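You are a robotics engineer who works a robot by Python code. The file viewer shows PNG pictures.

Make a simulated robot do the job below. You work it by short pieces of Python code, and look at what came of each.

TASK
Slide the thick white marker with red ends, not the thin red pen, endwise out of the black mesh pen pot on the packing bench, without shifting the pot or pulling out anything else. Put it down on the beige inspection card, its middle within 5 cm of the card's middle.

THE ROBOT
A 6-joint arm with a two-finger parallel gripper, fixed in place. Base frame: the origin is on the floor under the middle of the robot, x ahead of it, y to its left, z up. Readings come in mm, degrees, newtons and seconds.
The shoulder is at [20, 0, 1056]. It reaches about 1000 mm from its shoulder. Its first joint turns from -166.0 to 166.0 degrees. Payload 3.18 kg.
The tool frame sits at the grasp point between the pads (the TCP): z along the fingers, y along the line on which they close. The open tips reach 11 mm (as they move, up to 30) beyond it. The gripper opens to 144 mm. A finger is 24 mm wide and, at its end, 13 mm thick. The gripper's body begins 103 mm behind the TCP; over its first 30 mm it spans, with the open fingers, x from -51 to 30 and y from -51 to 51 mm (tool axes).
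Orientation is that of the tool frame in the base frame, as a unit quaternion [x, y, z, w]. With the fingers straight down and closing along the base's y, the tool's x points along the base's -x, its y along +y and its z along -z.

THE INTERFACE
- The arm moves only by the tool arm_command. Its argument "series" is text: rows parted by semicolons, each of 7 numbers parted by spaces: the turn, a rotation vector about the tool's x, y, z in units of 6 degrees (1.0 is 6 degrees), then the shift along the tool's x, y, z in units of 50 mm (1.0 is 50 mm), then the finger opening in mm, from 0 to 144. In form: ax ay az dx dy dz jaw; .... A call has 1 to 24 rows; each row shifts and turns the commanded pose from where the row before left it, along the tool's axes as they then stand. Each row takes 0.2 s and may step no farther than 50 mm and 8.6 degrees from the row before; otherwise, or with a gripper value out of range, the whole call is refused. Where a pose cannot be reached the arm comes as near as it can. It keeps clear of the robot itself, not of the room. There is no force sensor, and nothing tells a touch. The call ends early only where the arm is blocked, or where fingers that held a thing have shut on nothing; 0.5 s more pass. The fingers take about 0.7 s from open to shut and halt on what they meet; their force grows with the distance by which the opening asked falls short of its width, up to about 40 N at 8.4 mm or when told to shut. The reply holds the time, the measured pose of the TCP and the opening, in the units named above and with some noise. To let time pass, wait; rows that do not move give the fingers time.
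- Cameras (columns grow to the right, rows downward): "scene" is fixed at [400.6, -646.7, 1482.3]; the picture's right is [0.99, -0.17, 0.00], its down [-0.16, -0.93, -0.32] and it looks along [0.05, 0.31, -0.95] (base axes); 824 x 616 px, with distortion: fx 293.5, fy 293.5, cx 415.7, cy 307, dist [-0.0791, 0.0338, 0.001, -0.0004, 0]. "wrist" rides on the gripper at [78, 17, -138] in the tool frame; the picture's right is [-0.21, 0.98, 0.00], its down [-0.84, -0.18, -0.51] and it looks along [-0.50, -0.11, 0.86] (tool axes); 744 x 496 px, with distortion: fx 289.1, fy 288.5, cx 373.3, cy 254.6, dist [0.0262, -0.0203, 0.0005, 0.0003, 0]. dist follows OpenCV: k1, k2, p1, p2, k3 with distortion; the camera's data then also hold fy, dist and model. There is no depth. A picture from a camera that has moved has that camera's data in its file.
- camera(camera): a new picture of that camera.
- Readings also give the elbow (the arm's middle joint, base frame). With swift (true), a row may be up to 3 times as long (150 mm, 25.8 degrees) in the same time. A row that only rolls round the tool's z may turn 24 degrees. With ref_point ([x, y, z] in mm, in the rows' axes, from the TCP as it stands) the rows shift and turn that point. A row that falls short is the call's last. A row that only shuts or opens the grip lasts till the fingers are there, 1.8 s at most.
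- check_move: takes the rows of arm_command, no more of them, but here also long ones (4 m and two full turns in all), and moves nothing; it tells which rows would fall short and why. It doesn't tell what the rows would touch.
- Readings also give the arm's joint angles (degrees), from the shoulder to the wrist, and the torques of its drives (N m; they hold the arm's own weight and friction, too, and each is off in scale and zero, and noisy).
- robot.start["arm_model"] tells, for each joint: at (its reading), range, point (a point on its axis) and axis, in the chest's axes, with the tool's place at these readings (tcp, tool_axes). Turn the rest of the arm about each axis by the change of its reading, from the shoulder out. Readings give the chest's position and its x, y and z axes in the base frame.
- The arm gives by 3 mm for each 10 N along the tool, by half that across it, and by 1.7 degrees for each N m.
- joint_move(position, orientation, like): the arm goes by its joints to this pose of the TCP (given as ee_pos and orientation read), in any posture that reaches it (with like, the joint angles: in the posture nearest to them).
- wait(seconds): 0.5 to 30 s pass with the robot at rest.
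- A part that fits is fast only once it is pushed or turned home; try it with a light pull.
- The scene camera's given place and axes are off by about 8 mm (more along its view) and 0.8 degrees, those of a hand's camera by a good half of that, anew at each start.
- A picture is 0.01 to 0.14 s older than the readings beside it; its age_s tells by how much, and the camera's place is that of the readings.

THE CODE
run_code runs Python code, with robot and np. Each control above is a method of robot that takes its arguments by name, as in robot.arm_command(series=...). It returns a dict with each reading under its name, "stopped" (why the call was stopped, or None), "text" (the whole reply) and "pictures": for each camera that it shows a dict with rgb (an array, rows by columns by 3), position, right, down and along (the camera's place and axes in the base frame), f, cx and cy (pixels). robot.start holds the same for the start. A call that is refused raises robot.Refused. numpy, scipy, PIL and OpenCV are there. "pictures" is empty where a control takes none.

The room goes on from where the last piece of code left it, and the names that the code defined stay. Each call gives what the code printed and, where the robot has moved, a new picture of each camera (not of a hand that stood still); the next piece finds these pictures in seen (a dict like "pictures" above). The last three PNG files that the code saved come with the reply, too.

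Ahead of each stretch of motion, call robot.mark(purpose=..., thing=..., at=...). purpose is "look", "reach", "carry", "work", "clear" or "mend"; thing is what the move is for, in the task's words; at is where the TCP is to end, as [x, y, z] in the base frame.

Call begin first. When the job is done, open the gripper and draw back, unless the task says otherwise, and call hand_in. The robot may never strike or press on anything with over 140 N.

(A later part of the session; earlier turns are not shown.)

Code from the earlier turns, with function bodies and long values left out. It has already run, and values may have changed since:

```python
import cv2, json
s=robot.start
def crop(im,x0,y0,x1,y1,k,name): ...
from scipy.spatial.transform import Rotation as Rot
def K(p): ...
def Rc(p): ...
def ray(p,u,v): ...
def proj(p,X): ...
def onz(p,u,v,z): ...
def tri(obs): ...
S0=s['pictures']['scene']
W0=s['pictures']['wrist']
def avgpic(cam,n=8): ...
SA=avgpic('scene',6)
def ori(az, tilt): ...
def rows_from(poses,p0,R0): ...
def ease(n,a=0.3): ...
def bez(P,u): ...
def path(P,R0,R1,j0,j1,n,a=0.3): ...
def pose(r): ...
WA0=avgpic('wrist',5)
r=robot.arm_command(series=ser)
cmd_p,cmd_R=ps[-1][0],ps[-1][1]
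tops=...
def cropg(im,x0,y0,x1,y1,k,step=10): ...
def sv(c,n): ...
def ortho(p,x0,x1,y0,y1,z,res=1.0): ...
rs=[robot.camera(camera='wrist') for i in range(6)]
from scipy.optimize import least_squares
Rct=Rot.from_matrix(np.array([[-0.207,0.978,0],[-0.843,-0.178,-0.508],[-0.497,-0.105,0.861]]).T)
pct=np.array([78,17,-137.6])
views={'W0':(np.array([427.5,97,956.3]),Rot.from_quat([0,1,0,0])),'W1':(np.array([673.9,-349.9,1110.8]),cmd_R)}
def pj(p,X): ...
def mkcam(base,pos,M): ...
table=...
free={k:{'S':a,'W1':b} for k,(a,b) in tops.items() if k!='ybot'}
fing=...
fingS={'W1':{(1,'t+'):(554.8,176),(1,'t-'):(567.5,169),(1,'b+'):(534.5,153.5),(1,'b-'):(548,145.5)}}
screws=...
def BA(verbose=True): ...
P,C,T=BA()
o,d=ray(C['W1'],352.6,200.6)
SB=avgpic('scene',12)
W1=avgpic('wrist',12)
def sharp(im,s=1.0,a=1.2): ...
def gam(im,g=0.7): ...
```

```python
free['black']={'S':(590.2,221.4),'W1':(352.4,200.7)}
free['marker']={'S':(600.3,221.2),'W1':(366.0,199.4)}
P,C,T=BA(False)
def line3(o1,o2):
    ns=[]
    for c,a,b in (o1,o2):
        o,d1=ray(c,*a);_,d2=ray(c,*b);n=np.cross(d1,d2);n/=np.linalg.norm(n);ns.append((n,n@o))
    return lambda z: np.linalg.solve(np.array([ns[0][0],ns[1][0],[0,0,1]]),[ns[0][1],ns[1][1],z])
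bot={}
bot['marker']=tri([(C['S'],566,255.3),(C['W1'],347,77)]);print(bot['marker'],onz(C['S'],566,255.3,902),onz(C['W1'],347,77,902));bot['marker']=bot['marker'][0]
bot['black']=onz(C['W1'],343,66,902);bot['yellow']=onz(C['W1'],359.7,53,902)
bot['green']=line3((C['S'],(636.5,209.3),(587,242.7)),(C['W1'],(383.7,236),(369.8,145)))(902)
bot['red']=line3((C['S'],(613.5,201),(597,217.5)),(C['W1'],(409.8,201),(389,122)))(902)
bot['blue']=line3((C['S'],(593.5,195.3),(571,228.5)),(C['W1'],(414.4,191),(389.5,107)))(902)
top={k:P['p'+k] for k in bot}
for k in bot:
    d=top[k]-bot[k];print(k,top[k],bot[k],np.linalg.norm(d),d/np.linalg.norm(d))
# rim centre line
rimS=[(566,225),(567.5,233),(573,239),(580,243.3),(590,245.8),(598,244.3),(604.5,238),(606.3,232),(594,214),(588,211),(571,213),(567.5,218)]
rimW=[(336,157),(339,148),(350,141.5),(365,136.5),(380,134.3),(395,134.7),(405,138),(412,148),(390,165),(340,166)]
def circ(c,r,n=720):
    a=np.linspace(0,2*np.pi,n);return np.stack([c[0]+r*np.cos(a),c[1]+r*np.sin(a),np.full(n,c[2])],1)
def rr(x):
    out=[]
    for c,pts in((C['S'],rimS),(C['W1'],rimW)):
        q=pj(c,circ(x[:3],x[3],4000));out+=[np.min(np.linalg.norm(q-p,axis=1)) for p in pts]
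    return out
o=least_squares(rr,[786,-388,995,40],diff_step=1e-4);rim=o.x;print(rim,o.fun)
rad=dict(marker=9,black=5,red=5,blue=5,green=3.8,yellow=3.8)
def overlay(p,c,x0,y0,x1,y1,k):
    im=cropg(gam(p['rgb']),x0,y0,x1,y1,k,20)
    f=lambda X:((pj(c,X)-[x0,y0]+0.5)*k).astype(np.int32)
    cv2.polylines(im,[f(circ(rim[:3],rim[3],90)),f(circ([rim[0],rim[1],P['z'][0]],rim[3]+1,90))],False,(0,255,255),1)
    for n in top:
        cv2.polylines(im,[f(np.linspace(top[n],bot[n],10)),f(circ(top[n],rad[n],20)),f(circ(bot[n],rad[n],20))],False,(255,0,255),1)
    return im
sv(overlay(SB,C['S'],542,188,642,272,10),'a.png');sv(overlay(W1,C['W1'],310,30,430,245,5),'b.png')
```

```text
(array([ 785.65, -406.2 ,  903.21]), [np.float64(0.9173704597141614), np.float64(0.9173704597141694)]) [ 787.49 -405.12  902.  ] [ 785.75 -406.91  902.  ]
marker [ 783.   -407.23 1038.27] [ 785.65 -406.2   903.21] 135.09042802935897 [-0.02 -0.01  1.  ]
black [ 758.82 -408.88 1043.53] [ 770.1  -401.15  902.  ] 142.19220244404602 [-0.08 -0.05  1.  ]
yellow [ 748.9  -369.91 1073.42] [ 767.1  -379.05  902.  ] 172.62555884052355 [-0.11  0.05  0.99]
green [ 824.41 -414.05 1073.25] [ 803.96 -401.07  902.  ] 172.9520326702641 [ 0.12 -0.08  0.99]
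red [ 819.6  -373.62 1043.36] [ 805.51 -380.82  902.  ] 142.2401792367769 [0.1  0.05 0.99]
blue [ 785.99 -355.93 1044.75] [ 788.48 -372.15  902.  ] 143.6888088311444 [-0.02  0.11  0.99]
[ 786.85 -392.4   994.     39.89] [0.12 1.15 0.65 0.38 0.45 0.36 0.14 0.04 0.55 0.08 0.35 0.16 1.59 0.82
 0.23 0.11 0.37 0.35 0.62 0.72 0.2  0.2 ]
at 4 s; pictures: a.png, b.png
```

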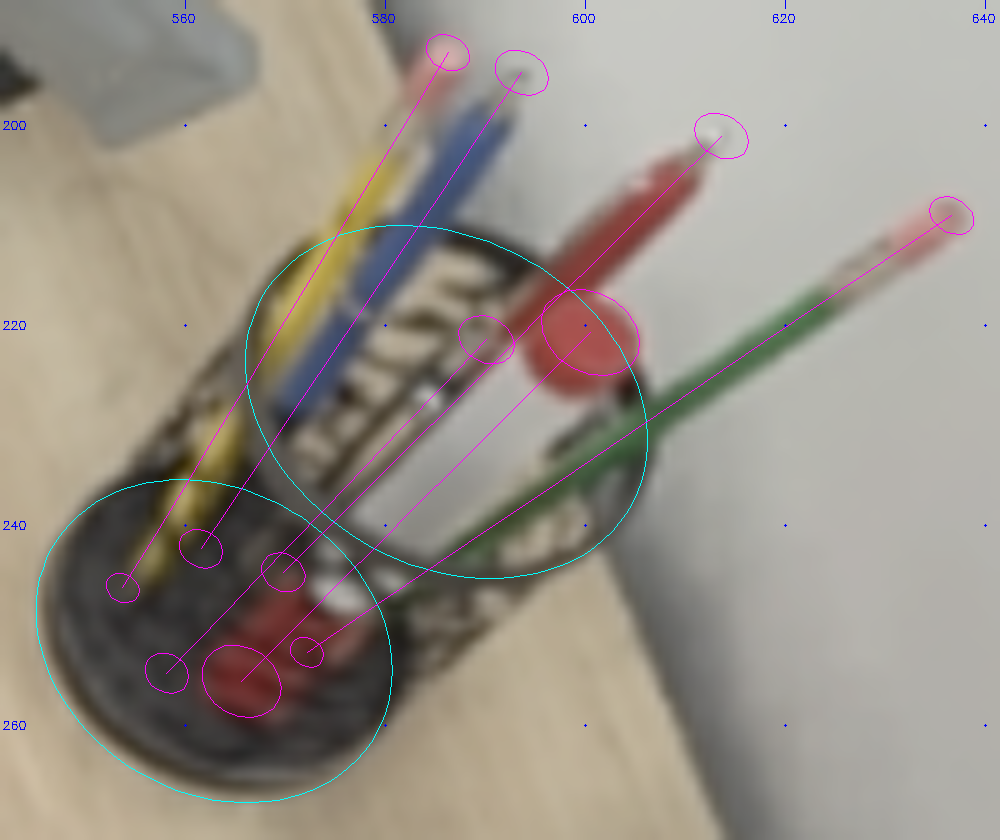

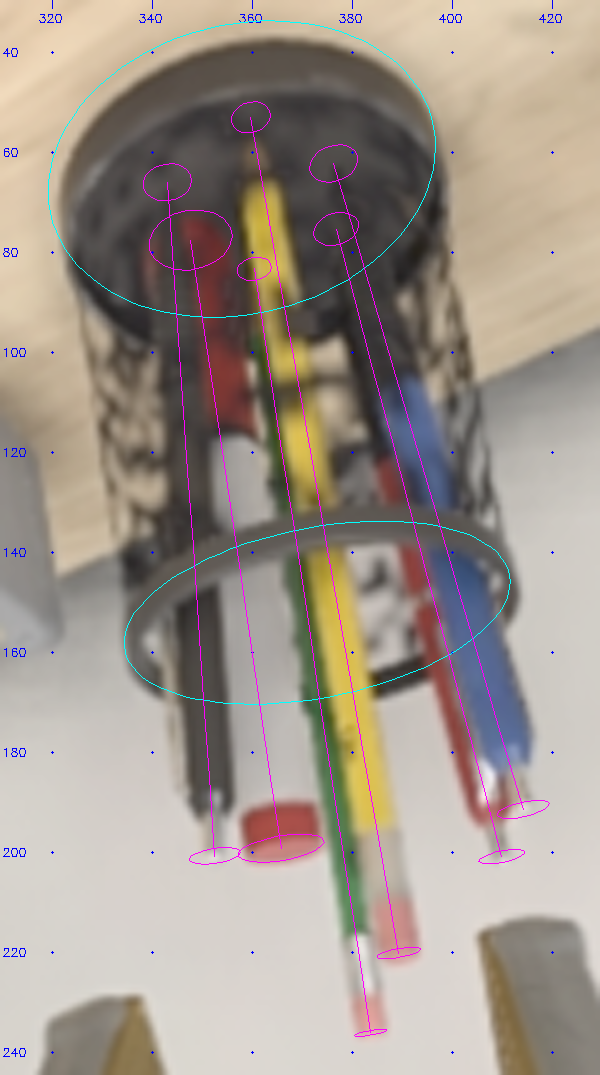

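```python
def onx(c,u,v,x):
    o,d=ray(c,u,v);return o+d*(x-o[0])/d[0]
for uv in [(425,215),(427,223),(432,235),(438,252),(435,237),(446,252),(466,264),(468,288),(480,320),(515,402),(462,395),(319,234),(318.5,241),(304,276),(279,293)]:
    print(uv,onx(C['T'],*uv,12),onx(C['T'],*uv,3))
am=s['arm_model'];chest=np.array(s['chest position'])
def FK(q):
    R=Rot.identity();t=np.zeros(3);pts=[]
    for i in range(7):
        p=np.array(am['point'][i]);pts.append(R.apply(p)+t+chest)
        if i==2: continue
        a=np.array(am['axis'][i]);Q=Rot.from_rotvec(a/np.linalg.norm(a)*(q[i]-am['at'][i]),degrees=True)
        t=t+R.apply(p-Q.apply(p));R=R*Q
    return R.apply(am['tcp'])+t+chest,R*Rot.from_matrix(np.array(am['tool_axes']).T),pts
def IK(p,R,q0):
    idx=[0,1,3,4,5,6]
    def f(x):
        q=np.zeros(7);q[idx]=x;a,b,_=FK(q);return np.r_[a-p,(b.inv()*R).as_rotvec(degrees=True)*4]
    o=least_squares(f,np.array(q0,float)[idx],method='lm');q=np.zeros(7);q[idx]=o.x;return q,np.abs(o.fun).max()
qn=np.array(r['joint angles']);print(FK(qn)[0],FK(qn)[1].as_quat())
card=np.mean([onz(C['S'],*uv,899) for uv in [(346.5,386),(400,375),(416.5,456),(359.5,469.5)]],0);print('card',card)
def grasp(az,th,a=8,h=1026,lat=0,m=(784,-407)):
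    R=ori(az,th);u=np.array([np.cos(np.radians(az)),np.sin(np.radians(az)),0])
    tip=np.array([m[0],m[1],h])+R.apply([0,lat,a/np.sin(np.radians(th))])
    return tip-R.apply([0,0,29.5]),R
for az in (4,8):
  for th in (70,75,80):
    p,R=grasp(az,th);q=qn
    for pp,RR,_ in path([cmd_p,p-R.apply([0,0,55])+[0,0,20]],cmd_R,R,0,0,10): q,e=IK(pp,RR,q)
    q1,e1=IK(p,R,q);q2,e2=IK(p+[0,0,150],R,q1)
    print(az,th,p,'\n  ',q,q1,q2,round(e2,2))
for azm in (-110,-100,-90,-80,-50,-40,-30):
    R=ori(azm+180,-14);u=np.array([np.cos(np.radians(azm)),np.sin(np.radians(azm)),0])
    p=card-62*u+[0,0,32];print(azm,IK(p,R,[65,45,0,80,0,45,-170]))
```

```text
(425, 215) [12.   34.21 23.14] [ 3.   36.08 43.28]
(427, 223) [12.   33.67 11.43] [ 3.   35.48 30.15]
(432, 235) [12.   33.97 -4.26] [ 3.   35.81 12.56]
(438, 252) [ 12.    33.83 -22.44] [ 3.   35.65 -7.82]
(435, 237) [12.   35.08 -7.06] [ 3.   37.06  9.42]
(446, 252) [ 12.    37.39 -23.69] [ 3.   39.64 -9.21]
(466, 264) [ 12.    43.41 -36.27] [  3.    46.4  -23.32]
(468, 288) [ 12.    39.87 -52.57] [  3.    42.42 -41.59]
(480, 320) [ 12.    39.09 -70.09] [  3.    41.55 -61.23]
(515, 402) [ 12.    38.77 -99.08] [  3.    41.19 -93.73]
(462, 395) [ 12.    26.62 -95.69] [  3.    27.57 -89.92]
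(319, 234) [ 12.   -34.38  24.79] [  3.   -40.81  45.13]
(318.5, 241) [ 12.   -32.87  14.48] [  3.   -39.12  33.58]
(304, 276) [ 12.   -33.77 -23.1 ] [  3.   -40.13  -8.55]
(279, 293) [ 12.   -43.67 -34.35] [  3.   -51.22 -21.17]
[ 674.59 -349.99 1110.18] [ 0.17  0.87 -0.09  0.45]
card [ 337.23 -673.02  899.  ]
4 70 [ 764.33 -408.38 1033.18] 
   [  44.11   45.7     0.     75.2    92.35   44.44 -114.16] [  40.73   53.92    0.     65.54   92.63   41.46 -112.23] [ 40.73  47.12   0.    52.94  71.57  44.19 -83.8 ] 0.0
4 75 [ 763.56 -408.43 1031.49] 
   [  44.75   46.85    0.     78.23  101.99   47.94 -124.03] [  41.21   54.8     0.     68.11  102.53   44.61 -121.96] [ 41.21  46.48   0.    58.21  83.52  43.63 -95.71] 0.0
4 80 [ 763.   -408.47 1029.71] 
   [  45.22   48.59    0.     80.33  109.83   52.45 -131.99] [  41.56   56.18    0.     69.81  110.62   48.71 -129.74] [  41.56   46.58    0.     62.23   94.7    44.88 -106.67] 0.0
8 70 [ 764.47 -409.74 1033.18] 
   [  45.41   48.36    0.     69.86   87.22   49.06 -110.51] [  41.84   56.32    0.     60.51   87.47   45.96 -108.42] [ 41.84  50.39   0.    46.55  69.65  49.99 -82.09] 0.0
8 75 [ 763.7  -409.85 1031.49] 
   [  46.08   49.45    0.     72.89   96.15   51.89 -119.57] [  42.35   57.14    0.     63.12   96.67   48.49 -117.35] [ 42.35  49.49   0.    52.35  80.32  48.98 -92.78] 0.0
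8 80 [ 763.15 -409.93 1029.71] 
   [  46.57   51.11    0.     74.97  103.72   55.7  -127.13] [  42.72   58.47    0.     64.82  104.49   51.95 -124.74] [  42.72   49.42    0.     56.66   90.44   49.68 -102.67] 0.0
-110 (array([  57.  ,   51.54,    0.  ,   58.81,  -12.68,   61.72, -121.75]), np.float64(2.2737367544323206e-13))
-100 (array([  58.31,   48.57,    0.  ,   64.75,  -11.11,   56.65, -133.  ]), np.float64(4.547473508864641e-13))
-90 (array([  59.91,   46.39,    0.  ,   69.06,   -8.77,   52.71, -145.31]), np.float64(4.547473508864641e-13))
-80 (array([  61.75,   44.95,    0.  ,   71.9 ,   -5.68,   49.98, -158.59]), np.float64(4.547473508864641e-13))
-50 (array([  67.77,   44.9 ,    0.  ,   71.99,    5.54,   49.89, -200.85]), np.float64(2.2737367544323206e-13))
-40 (array([  69.62,   46.32,    0.  ,   69.21,    8.66,   52.57, -214.17]), np.float64(2.8421709430404007e-13))
-30 (array([  71.23,   48.46,    0.  ,   64.96,   11.02,   56.46, -226.52]), np.float64(2.2979507573573906e-13))
at 4 s; pictures: none, as the robot has not moved
```

```python
def ztip(w): return np.interp(w,[0,30,44.5,144],[30,29.5,28.5,10])
def boxd(Q,lo,hi):
    d=np.maximum(np.array(lo)-Q,Q-np.array(hi));return np.linalg.norm(np.maximum(d,0),axis=1)+np.minimum(d.max(1),0)
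def clear(p,R,w):
    out={};zt=ztip(w);h=w/2
    obs={k:(np.linspace(bot[k],top[k],150),rad[k]) for k in top};obs['rim']=(circ(rim[:3],rim[3],200),3.5)
    for k,(X,rd) in obs.items():
        Q=R.inv().apply(X-p);Q[:,1]=np.abs(Q[:,1])
        d=np.min([boxd(Q,[-12,h,zt-57],[12,h+13,zt]),boxd(Q,[-5,h,zt-57],[5,h+17,zt-15]),boxd(Q,[-14,h+3,zt-70],[14,h+23,zt-50]),boxd(Q,[-13,h+3,-103],[13,44,zt-68]),boxd(Q,[-51,0,-180],[30,51,-103])])
        out[k]=round(float(d-rd),1)
    return out
pg,Rg=grasp(5,77)
print(pg,clear(pg,Rg,30),clear(pg,Rg,17))
pre2=pg-Rg.apply([0,0,55])+[0,0,15]
ps=path([cmd_p,[672,-410,1075],pre2],cmd_R,Rg,44,30,9,0.3)
q=qn
for a,b,c in ps:
    q,e=IK(a,b,q);print(a,q,min(clear(a,b,c+4).values()))
ps=[(a,b,30) for a,b,c in ps]
ser=rows_from(ps,cmd_p,cmd_R);print(robot.check_move(series=ser)['text'])
```

```text
[ 763.34 -408.81 1030.79] {'marker': 5.9, 'black': 8.5, 'yellow': 1.3, 'green': 22.0, 'red': 21.8, 'blue': 13.9, 'rim': 15.0} {'marker': -0.6, 'black': 2.0, 'yellow': 6.9, 'green': 20.6, 'red': 22.8, 'blue': 20.4, 'rim': 15.4}
[ 674.   -352.72 1109.38] [ 31.28  26.94   0.    91.92  53.85  10.19 -58.97] 52.8
[ 674.14 -363.24 1102.87] [ 33.5   28.18   0.    92.48  78.06  12.88 -85.29] 45.8
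[ 675.82 -378.   1093.16] [  36.7    30.67    0.     92.43   95.55   19.58 -106.11] 37.6
[ 679.47 -390.6  1084.01] [  39.52   33.79    0.     91.24  102.03   27.01 -115.85] 31.0
[ 685.05 -400.48 1075.79] [  41.8    37.34    0.     89.    104.33   34.11 -121.13] 25.6
[ 692.57 -407.61 1068.49] [  43.54   41.22    0.     85.78  104.88   40.69 -124.29] 21.2
[ 701.66 -411.9  1062.34] [  44.72   45.22    0.     81.78  104.65   46.51 -126.13] 16.4
[ 708.23 -413.29 1058.94] [  45.22   47.83    0.     78.84  104.3    49.88 -126.82] 12.8
[ 709.95 -413.48 1058.16] [  45.31   48.48    0.     78.07  104.2    50.67 -126.94] 11.8
every row is in reach
at 4 s; pictures: scene, wrist
```

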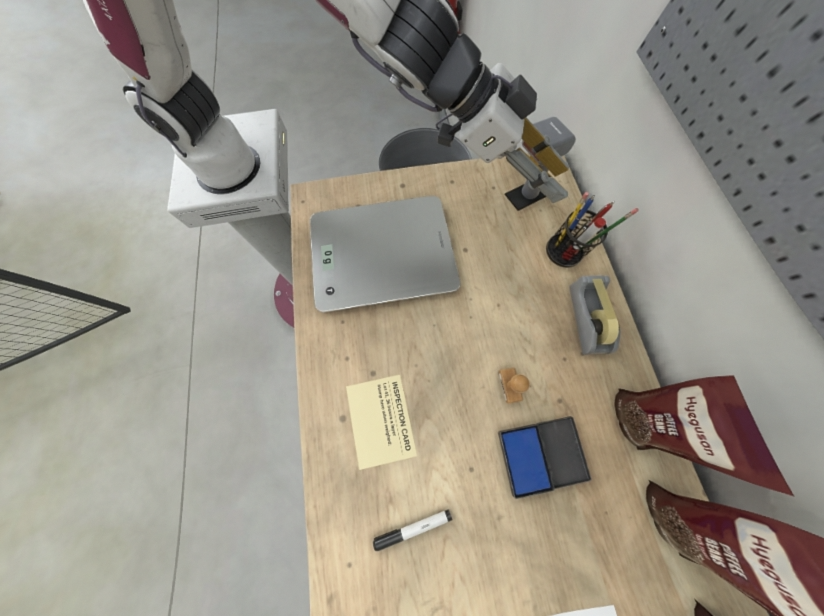

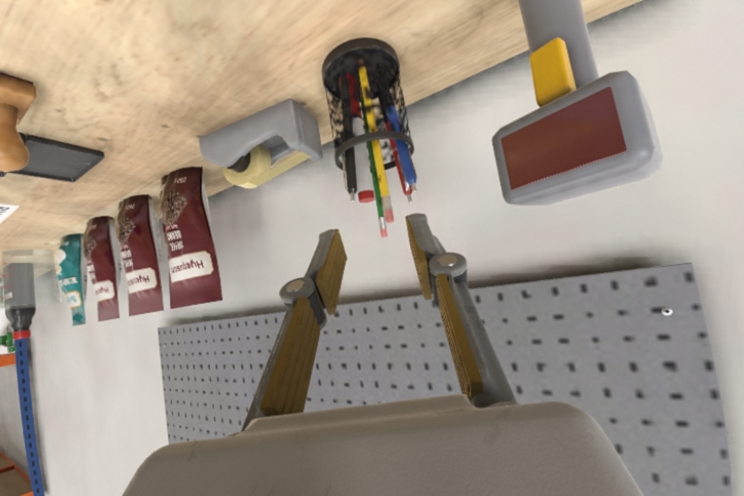

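```python
pg,Rg=grasp(6.5,77)
print(pg,clear(pg,Rg,27),clear(pg,Rg,17))
pre2=pg-Rg.apply([0,0,55])+[0,0,10]
ps=[(a,b,27) for a,b,c in path([cmd_p,[672,-410,1072],pre2],cmd_R,Rg,44,27,12,0.35)]
print([min(clear(a,b,30).values()) for a,b,c in ps])
def go(ps):
    global cmd_p,cmd_R,r
    r=robot.arm_command(series=rows_from(ps,cmd_p,cmd_R));print(r['text'],r['stopped'])
    cmd_p,cmd_R=ps[-1][0],ps[-1][1];print('cmd',cmd_p,cmd_R.as_quat()*100,'rot err',(cmd_R.inv()*pose(r)[1]).as_rotvec(degrees=True))
robot.mark(purpose='reach',thing='thick white marker with red ends',at=[float(round(x)) for x in pg])
go(ps)
W2=avgpic('wrist',8);S2=avgpic('scene',8)
sv(cropg(gam(W2['rgb'],0.85),270,60,440,320,5,10),'a.png');sv(cropg(gam(S2['rgb']),450,150,650,280,7,10),'b.png')
```

```text
[ 763.39 -409.35 1030.79] {'marker': 4.4, 'black': 6.4, 'yellow': 3.5, 'green': 21.1, 'red': 22.6, 'blue': 15.3, 'rim': 15.0} {'marker': -0.6, 'black': 1.4, 'yellow': 8.1, 'green': 20.4, 'red': 23.2, 'blue': 20.2, 'rim': 15.4}
[50.7, 47.8, 42.9, 36.9, 31.7, 28.0, 25.4, 22.7, 19.3, 16.4, 14.8, 14.3]
t: 6.8
ee_pos: [711.1, -415.9, 1053.1]
orientation: [-0.046, 0.782, 0.035, 0.62]
gripper_width: 27.4
joint angles: [45.7, 49.9, 0.0, 76.0, 102.0, 51.9, -125.6]
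joint torques: [-1.13, -21.14, -1.73, -8.57, 0.92, 1.53, -0.03]
elbow: [248.3, -232.3, 1280.6]
joints allow a turn about the tool's z of: [290.0, -40.0]
chest position: [0.6, -0.2, 1055.5]
chest axes: [[1.0, 0.0, 0.0], [0.0, 1.0, 0.0], [0.0, 0.0, 1.0]] None
cmd [ 710.14 -415.41 1053.16] [-4.44 78.13  3.53 62.15] rot err [-0.1   0.19 -0.16]
at 7 s; pictures: scene, wrist, a.png, b.png
```

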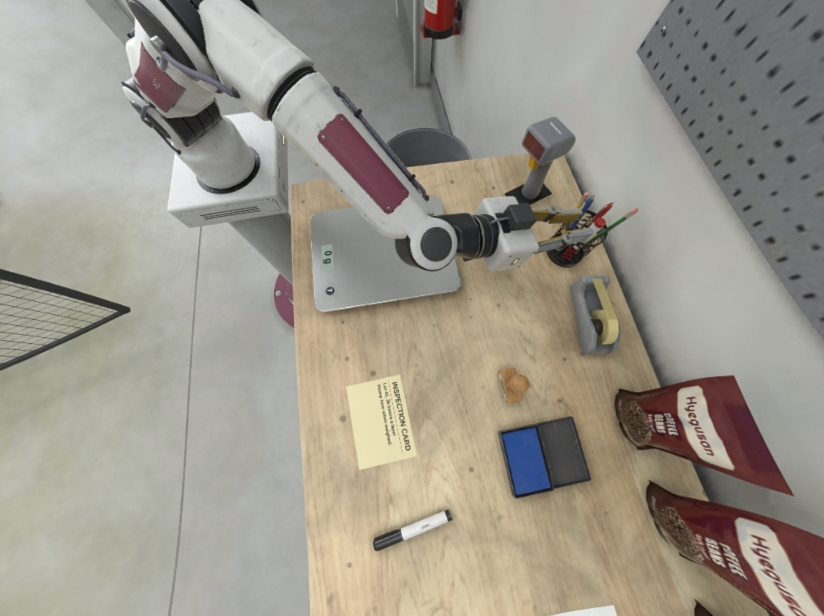

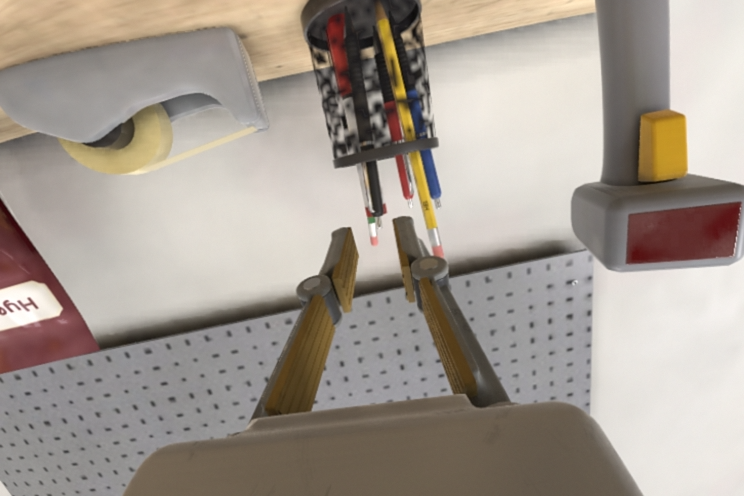

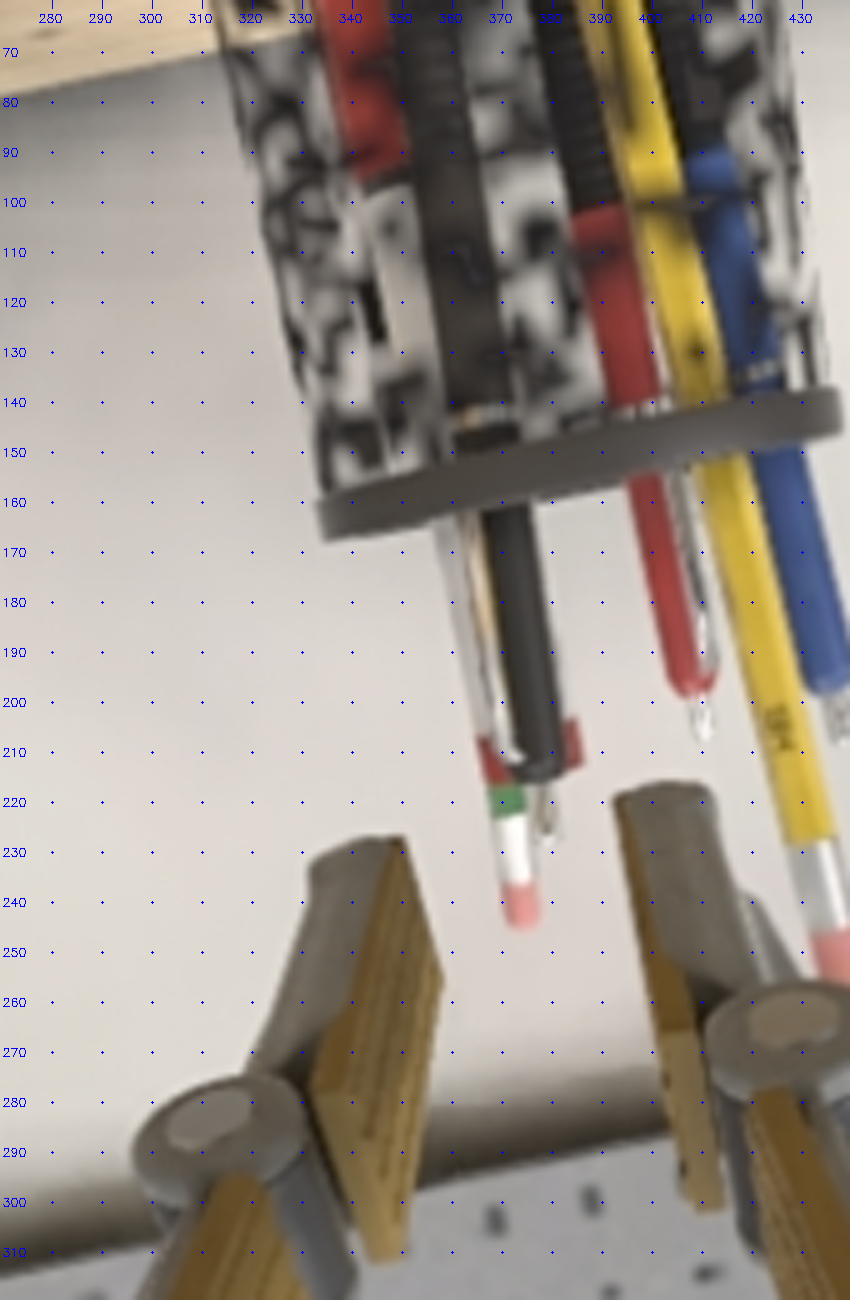

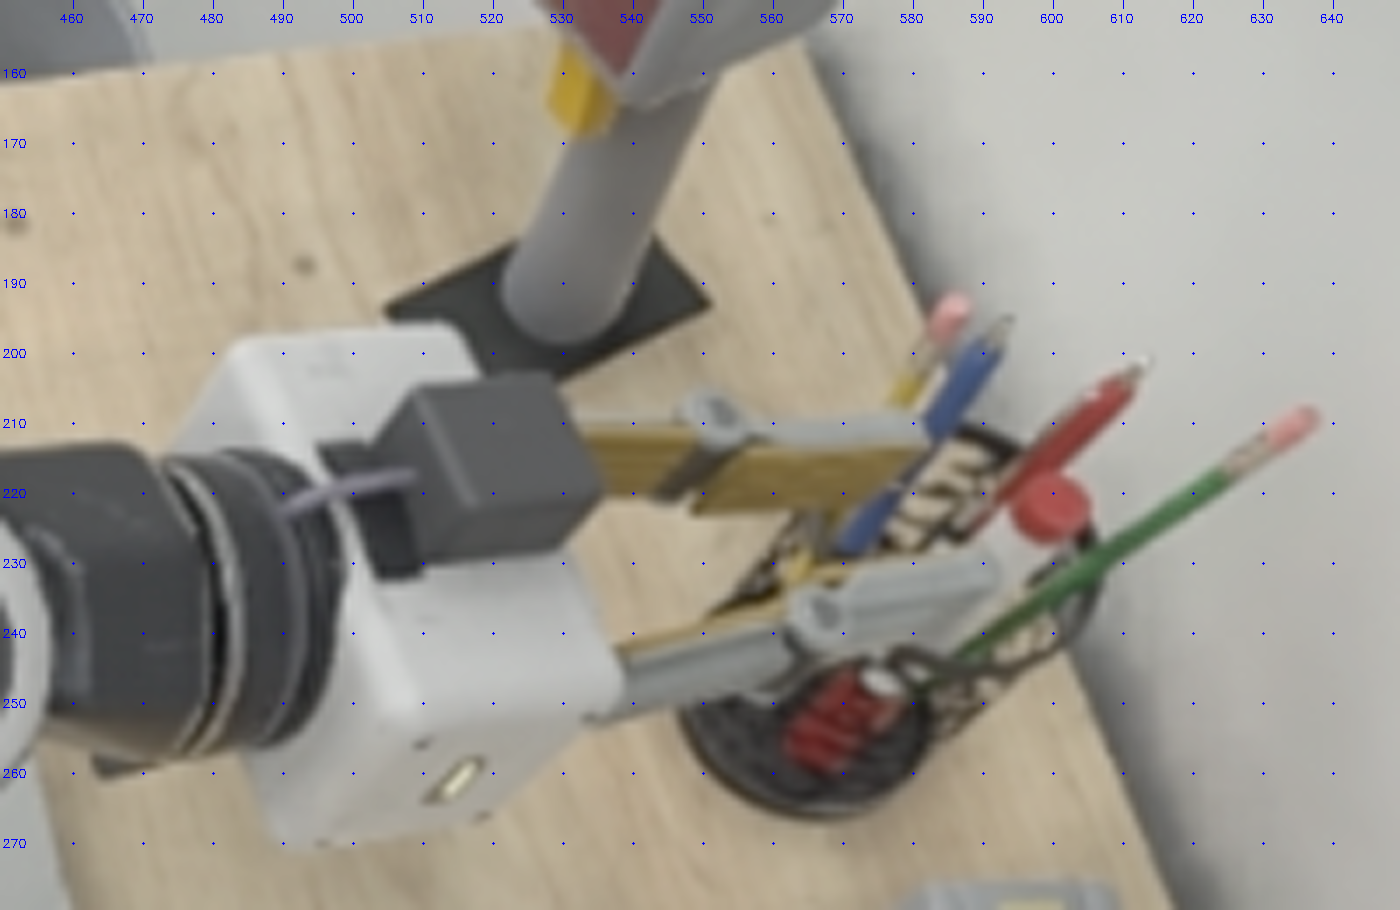

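```python
views['W2']=((cmd_p+pose(r)[0])/2,cmd_R)
free['black']['W2']=(379.2,228.3);free['marker']['W2']=(376.4,214);free['green']['W2']=(374,244.2);free['red']['W2']=(410.5,208.3);free['blue']['W2']=(438.3,208)
free['peg']['W2']=(592.8,249);free['screw']['W2']=(575.3,283)
fing['W2']=(27.4,{(-1,'t+'):(350.5,227),(-1,'t-'):(358.5,256),(-1,'b+'):(338,277.5),(-1,'b-'):(350,310.5),(1,'t+'):(392,218.5),(1,'b+'):(402,266),(1,'b-'):(407.5,301),(-1,'pin'):(311.5,283.3),(1,'pin'):(428.5,263)})
fingS['W2']={(1,'t+'):(574.5,221),(1,'t-'):(582,212.8),(1,'b+'):(548,223),(1,'b-'):(556.5,213.8)}
screws['W2']=[(495.5,270),(509.7,255.7),(518.7,266.1),(533.8,252.2)]
P,C,T=BA()
sv(cropg(sharp(W2['rgb']),350,185,455,270,12,5),'a.png')
sv(cropg(sharp(W2['rgb']),550,235,610,295,10,5),'b.png')
sv(cropg(gam(sharp(W2['rgb'])),290,0,450,175,7,10),'c.png')
```

```text
S [  5.05  -4.15 -11.47  -0.55  -0.06   0.3 ] +- [2.43 1.68 2.77 0.21 0.21 0.16]
W [ 8.5   1.83 -6.01  0.47  0.08  0.02] +- [0.69 0.43 1.32 0.12 0.2  0.11]
z [898.48] +- [1.41]
pad [11.36 56.08 12.5   3.96 12.77] +- [0.13 0.52 0.32 0.53 0.41]
scr [  21.04  -50.3  -157.67 -115.6 ] +- [0.28 0.9  1.22 1.21]
vW0 [ 0.24  0.03  0.34  0.09 -0.03 -0.02] +- [0.79 0.79 0.78 0.18 0.18 0.18]
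vW1 [-0.15 -0.11 -0.21 -0.02  0.06 -0.21] +- [0.61 0.67 0.62 0.18 0.18 0.17]
vW2 [-0.17  0.15 -0.05  0.05 -0.05  0.08] +- [0.66 0.69 0.66 0.18 0.21 0.19]
fW1 [22.81 28.14  0.77] +- [0.19 1.19 0.15]
fW0 [72.26  9.43  0.81] +- [0.39 1.16 0.17]
fW2 [14.6  28.11  0.86] +- [0.18 1.19 0.16]
pmarker [ 782.32 -406.72 1038.51] +- [1.65 0.83 0.95]
pgreen [ 823.46 -413.52 1073.58] +- [1.81 0.92 1.01]
pyellow [ 748.43 -369.75 1073.61] +- [1.74 0.94 1.04]
pred [ 817.36 -373.27 1044.94] +- [1.84 0.87 1.09]
pblue [ 785.49 -355.76 1044.88] +- [1.63 0.8  0.97]
ppeg [ 875.35 -154.12 1151.  ] +- [2.26 1.72 1.18]
pscrew [ 874.63 -177.68 1190.5 ] +- [2.05 1.57 1.16]
pblack [ 756.87 -407.74 1044.74] +- [1.58 0.8  0.91]
{'pW': array([ 2.43,  0.52, -1.34,  1.18,  0.2 ,  0.04]), 'fW11b-': array([0.86, 2.09]), 'fW01b-': array([-0.95, -2.02]), 'fSW21t+': array([-2.06,  0.36])} 35.92941908706522
at 7 s; pictures: a.png, b.png, c.png
```

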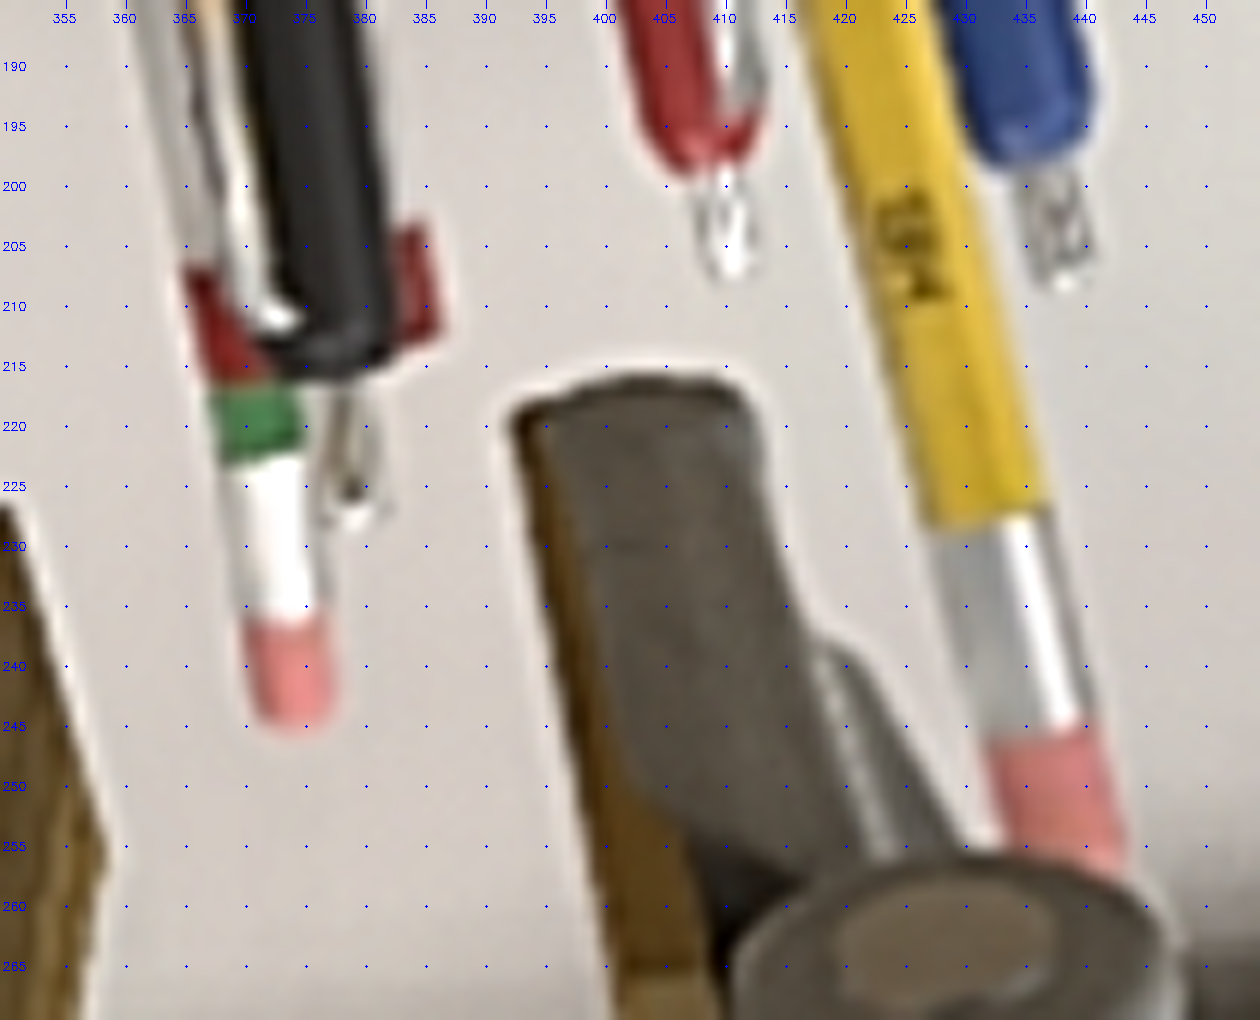

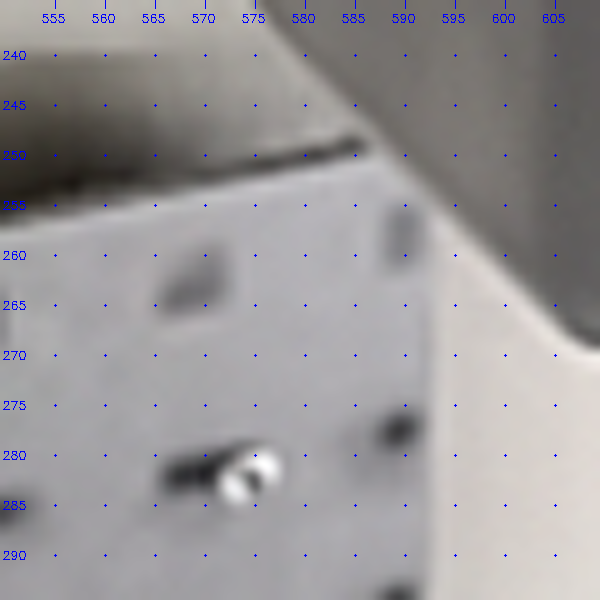

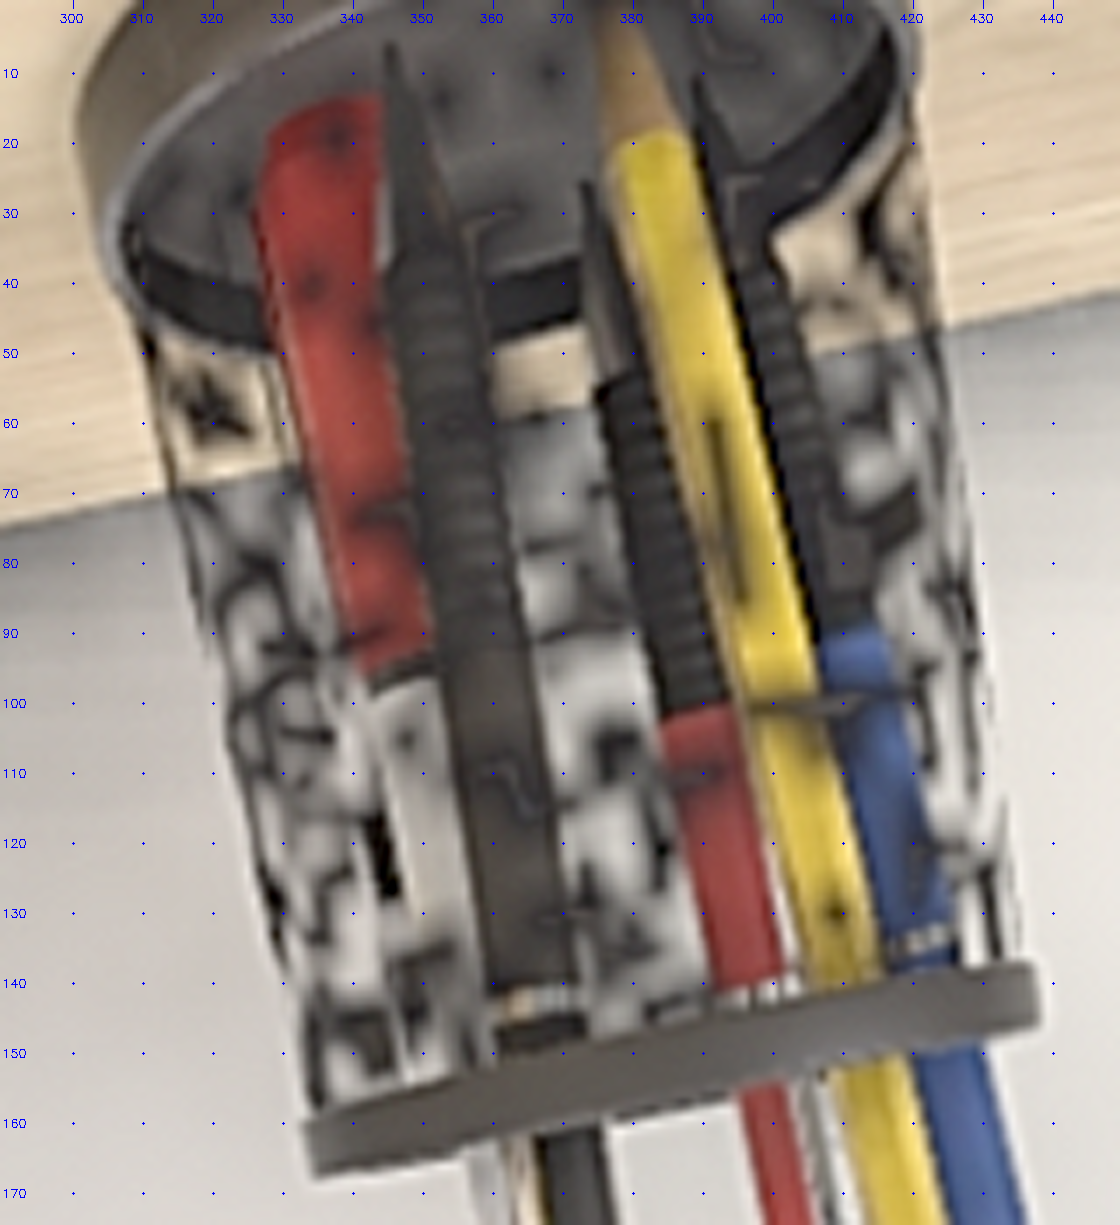

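```python
free['marker']['W2']=(376.1,212.6);del free['peg']['W2']
P,C,T=BA(False)
top={k:P['p'+k] for k in bot};print(top['marker'],top['black'],T['W2'][0]-cmd_p)
bot['marker']=tri([(C['S'],566,255.3),(C['W1'],347,77),(C['W2'],338.5,18)])[0];bot['black']=tri([(C['W1'],343,66),(C['W2'],345,5)])[0];print(bot)
m=top['marker']+(bot['marker']-top['marker'])*0.1
pg,Rg=grasp(5.2,77,a=9,h=1023,lat=-0.3,m=m[:2])
print(pg,clear(pg,Rg,28),clear(pg,Rg,16.5))
ps=path([cmd_p,pg-Rg.apply([0,0,25]),pg],cmd_R,Rg,27,27,8,0.35)
print([min(clear(a,b,28).values()) for a,b,c in ps])
if min(min(clear(a,b,28).values()) for a,b,c in ps)>1.5:
    robot.mark(purpose='reach',thing='thick white marker with red ends',at=[float(round(x)) for x in pg])
    go(ps)
    W3=avgpic('wrist',8);S3=avgpic('scene',8)
    sv(cropg(gam(W3['rgb'],0.85),280,130,470,320,6,10),'a.png');sv(cropg(gam(S3['rgb']),530,180,650,280,10,10),'b.png')
```

```text
[ 783.23 -406.89 1037.64] [ 757.08 -407.81 1044.67] [ 0.39 -0.12 -0.1 ]
{'marker': array([ 785.02, -405.71,  903.72]), 'black': array([ 768.42, -400.32,  904.19]), 'yellow': array([ 767.1 , -379.05,  902.  ]), 'green': array([ 803.96, -401.07,  902.  ]), 'red': array([ 805.51, -380.82,  902.  ]), 'blue': array([ 788.48, -372.15,  902.  ])}
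[ 763.77 -408.86 1027.56] {'marker': 4.6, 'black': 6.0, 'yellow': 2.4, 'green': 20.6, 'red': 19.4, 'blue': 14.6, 'rim': 11.7} {'marker': -1.2, 'black': 0.3, 'yellow': 6.9, 'green': 19.3, 'red': 20.5, 'blue': 20.3, 'rim': 12.3}
[13.8, 10.1, 6.7, 4.0, 2.5, 2.4, 2.4, 2.4]
t: 8.8
ee_pos: [763.5, -408.3, 1028.1]
orientation: [-0.038, 0.781, 0.029, 0.622]
gripper_width: 27.4
joint angles: [41.7, 56.5, 0.0, 67.0, 104.2, 47.4, -124.2]
joint torques: [-1.41, -22.34, -1.72, -8.73, 0.85, 1.23, 0.03]
elbow: [281.7, -233.9, 1242.1]
joints allow a turn about the tool's z of: [290.0, -40.0]
chest position: [0.6, -0.2, 1055.5]
chest axes: [[1.0, 0.0, 0.0], [0.0, 1.0, 0.0], [0.0, 0.0, 1.0]] None
cmd [ 763.77 -408.86 1027.56] [-3.55 78.18  2.82 62.19] rot err [-0.25 -0.06 -0.17]
at 9 s; pictures: scene, wrist, a.png, b.png
```

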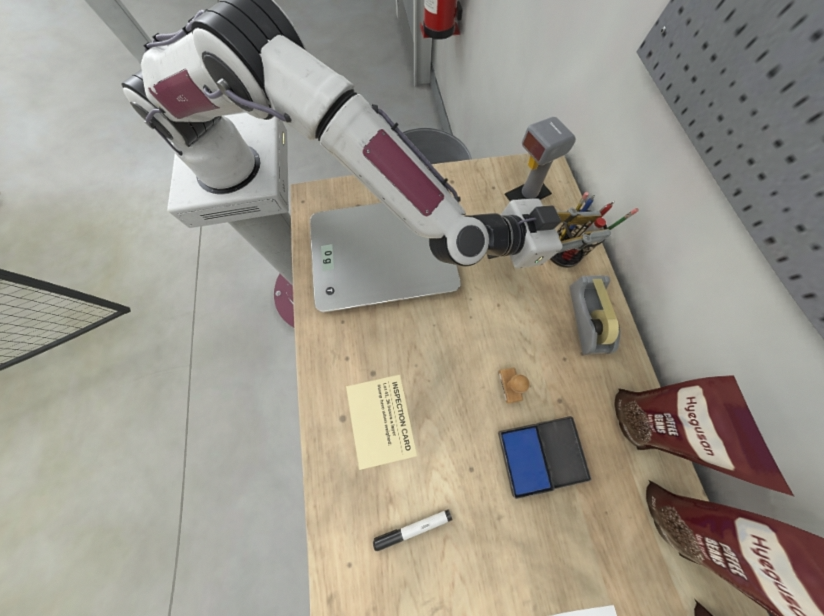

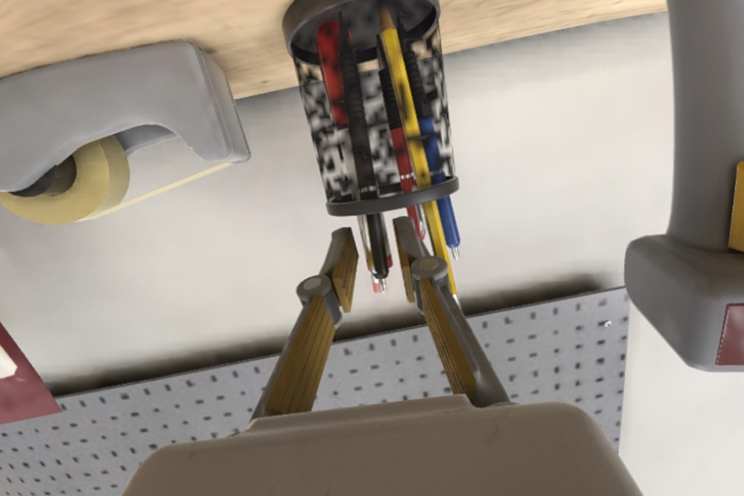

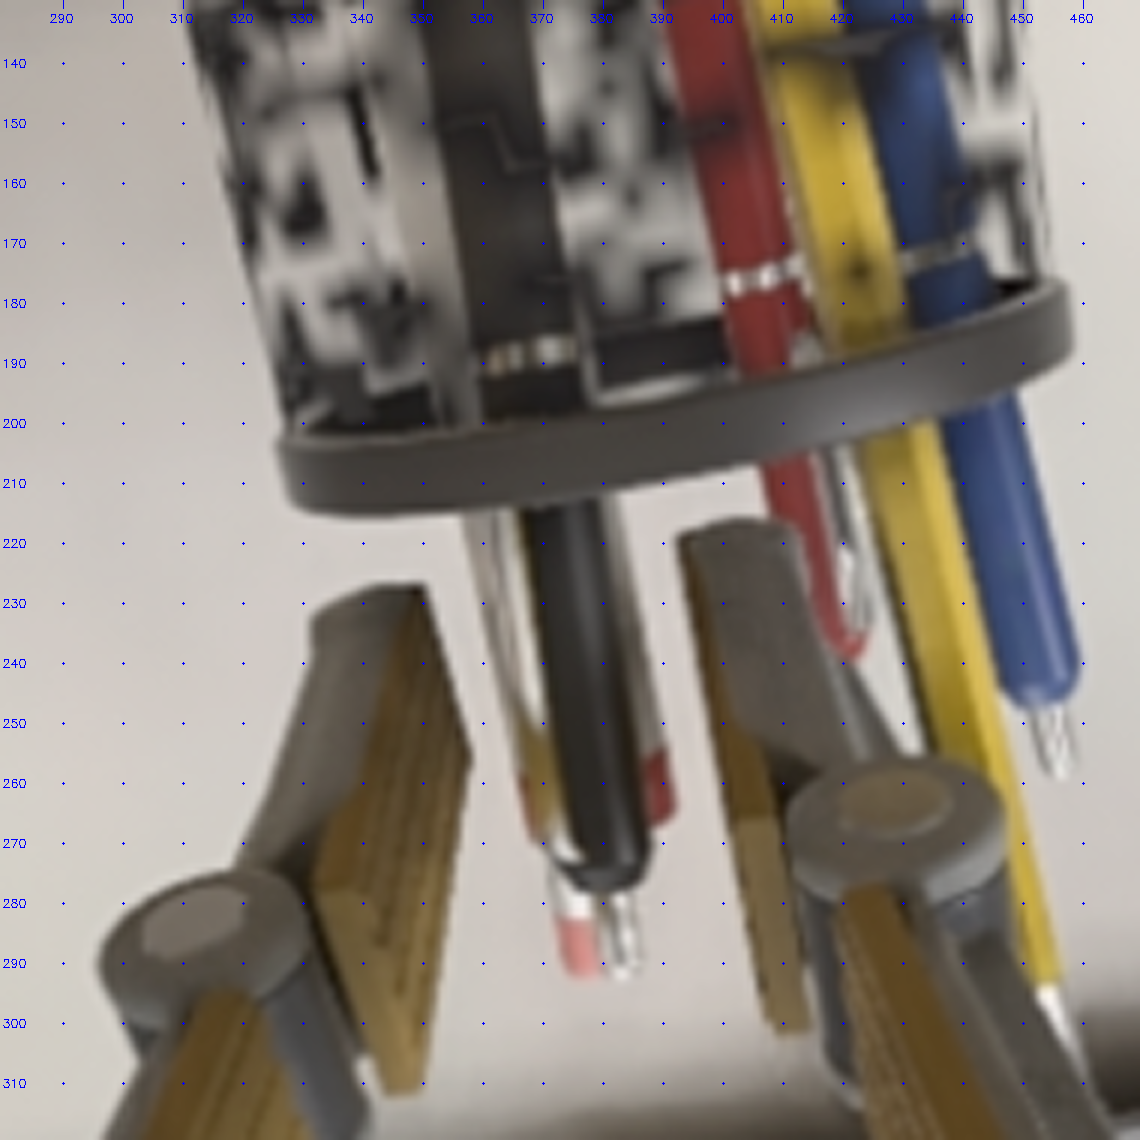

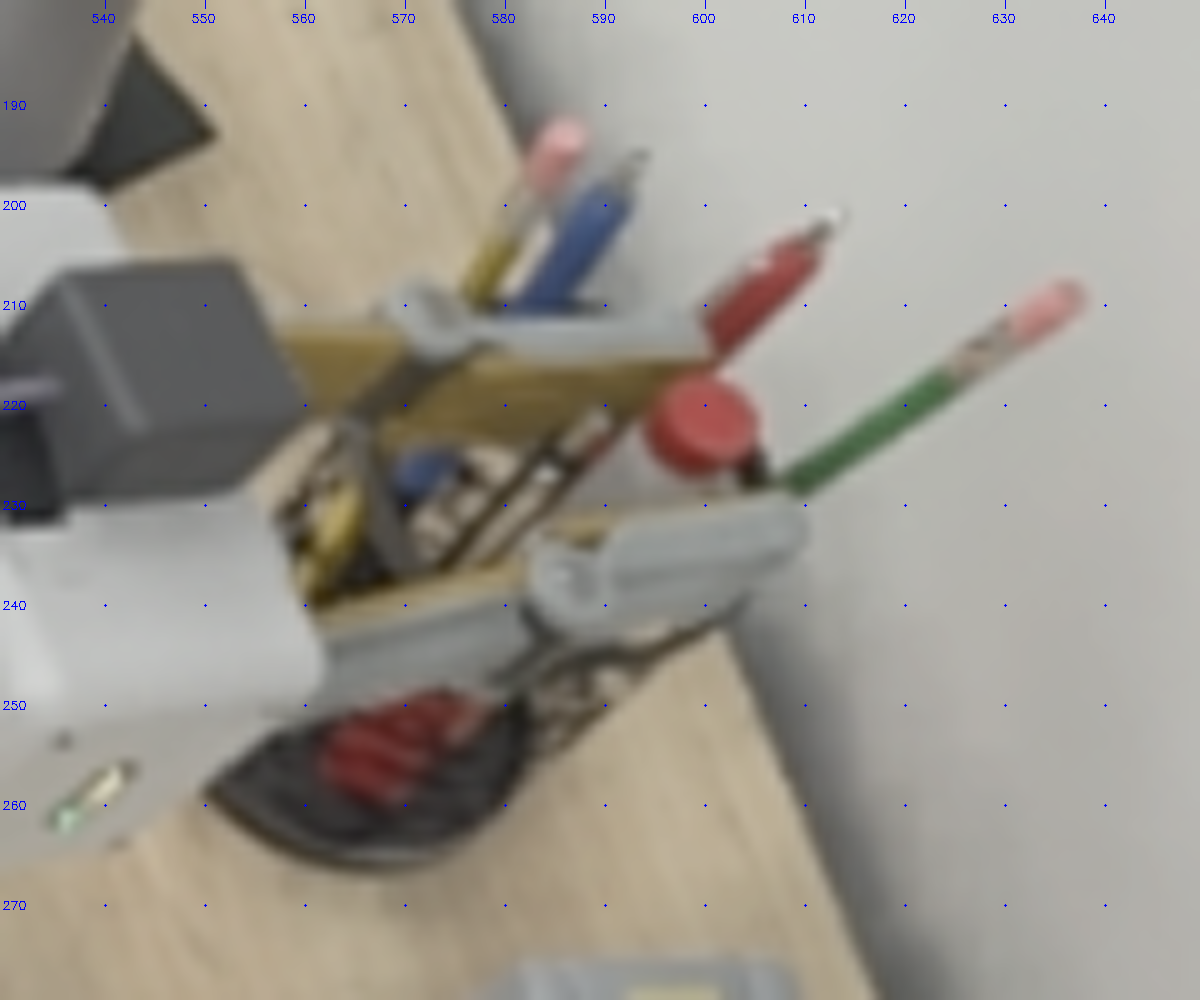

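```python
go([(cmd_p,cmd_R,12.5)])
W4=avgpic('wrist',8);S4=avgpic('scene',8)
sv(cropg(gam(W4['rgb'],0.85),280,130,470,320,6,10),'a.png');sv(cropg(gam(S4['rgb']),530,180,650,280,10,10),'b.png')
```

```text
t: 9.3
ee_pos: [763.6, -408.2, 1027.9]
orientation: [-0.038, 0.781, 0.029, 0.622]
gripper_width: 16.5
joint angles: [41.7, 56.5, 0.0, 67.0, 104.2, 47.4, -124.2]
joint torques: [-1.0, -22.86, -1.72, -8.73, 0.81, 1.35, 0.02]
elbow: [280.6, -231.4, 1242.8]
joints allow a turn about the tool's z of: [290.0, -40.0]
chest position: [0.6, -0.2, 1055.5]
chest axes: [[1.0, 0.0, 0.0], [0.0, 1.0, 0.0], [0.0, 0.0, 1.0]] None
cmd [ 763.77 -408.86 1027.56] [-3.55 78.18  2.82 62.19] rot err [-0.25 -0.06 -0.17]
at 9 s; pictures: scene, wrist, a.png, b.png
```

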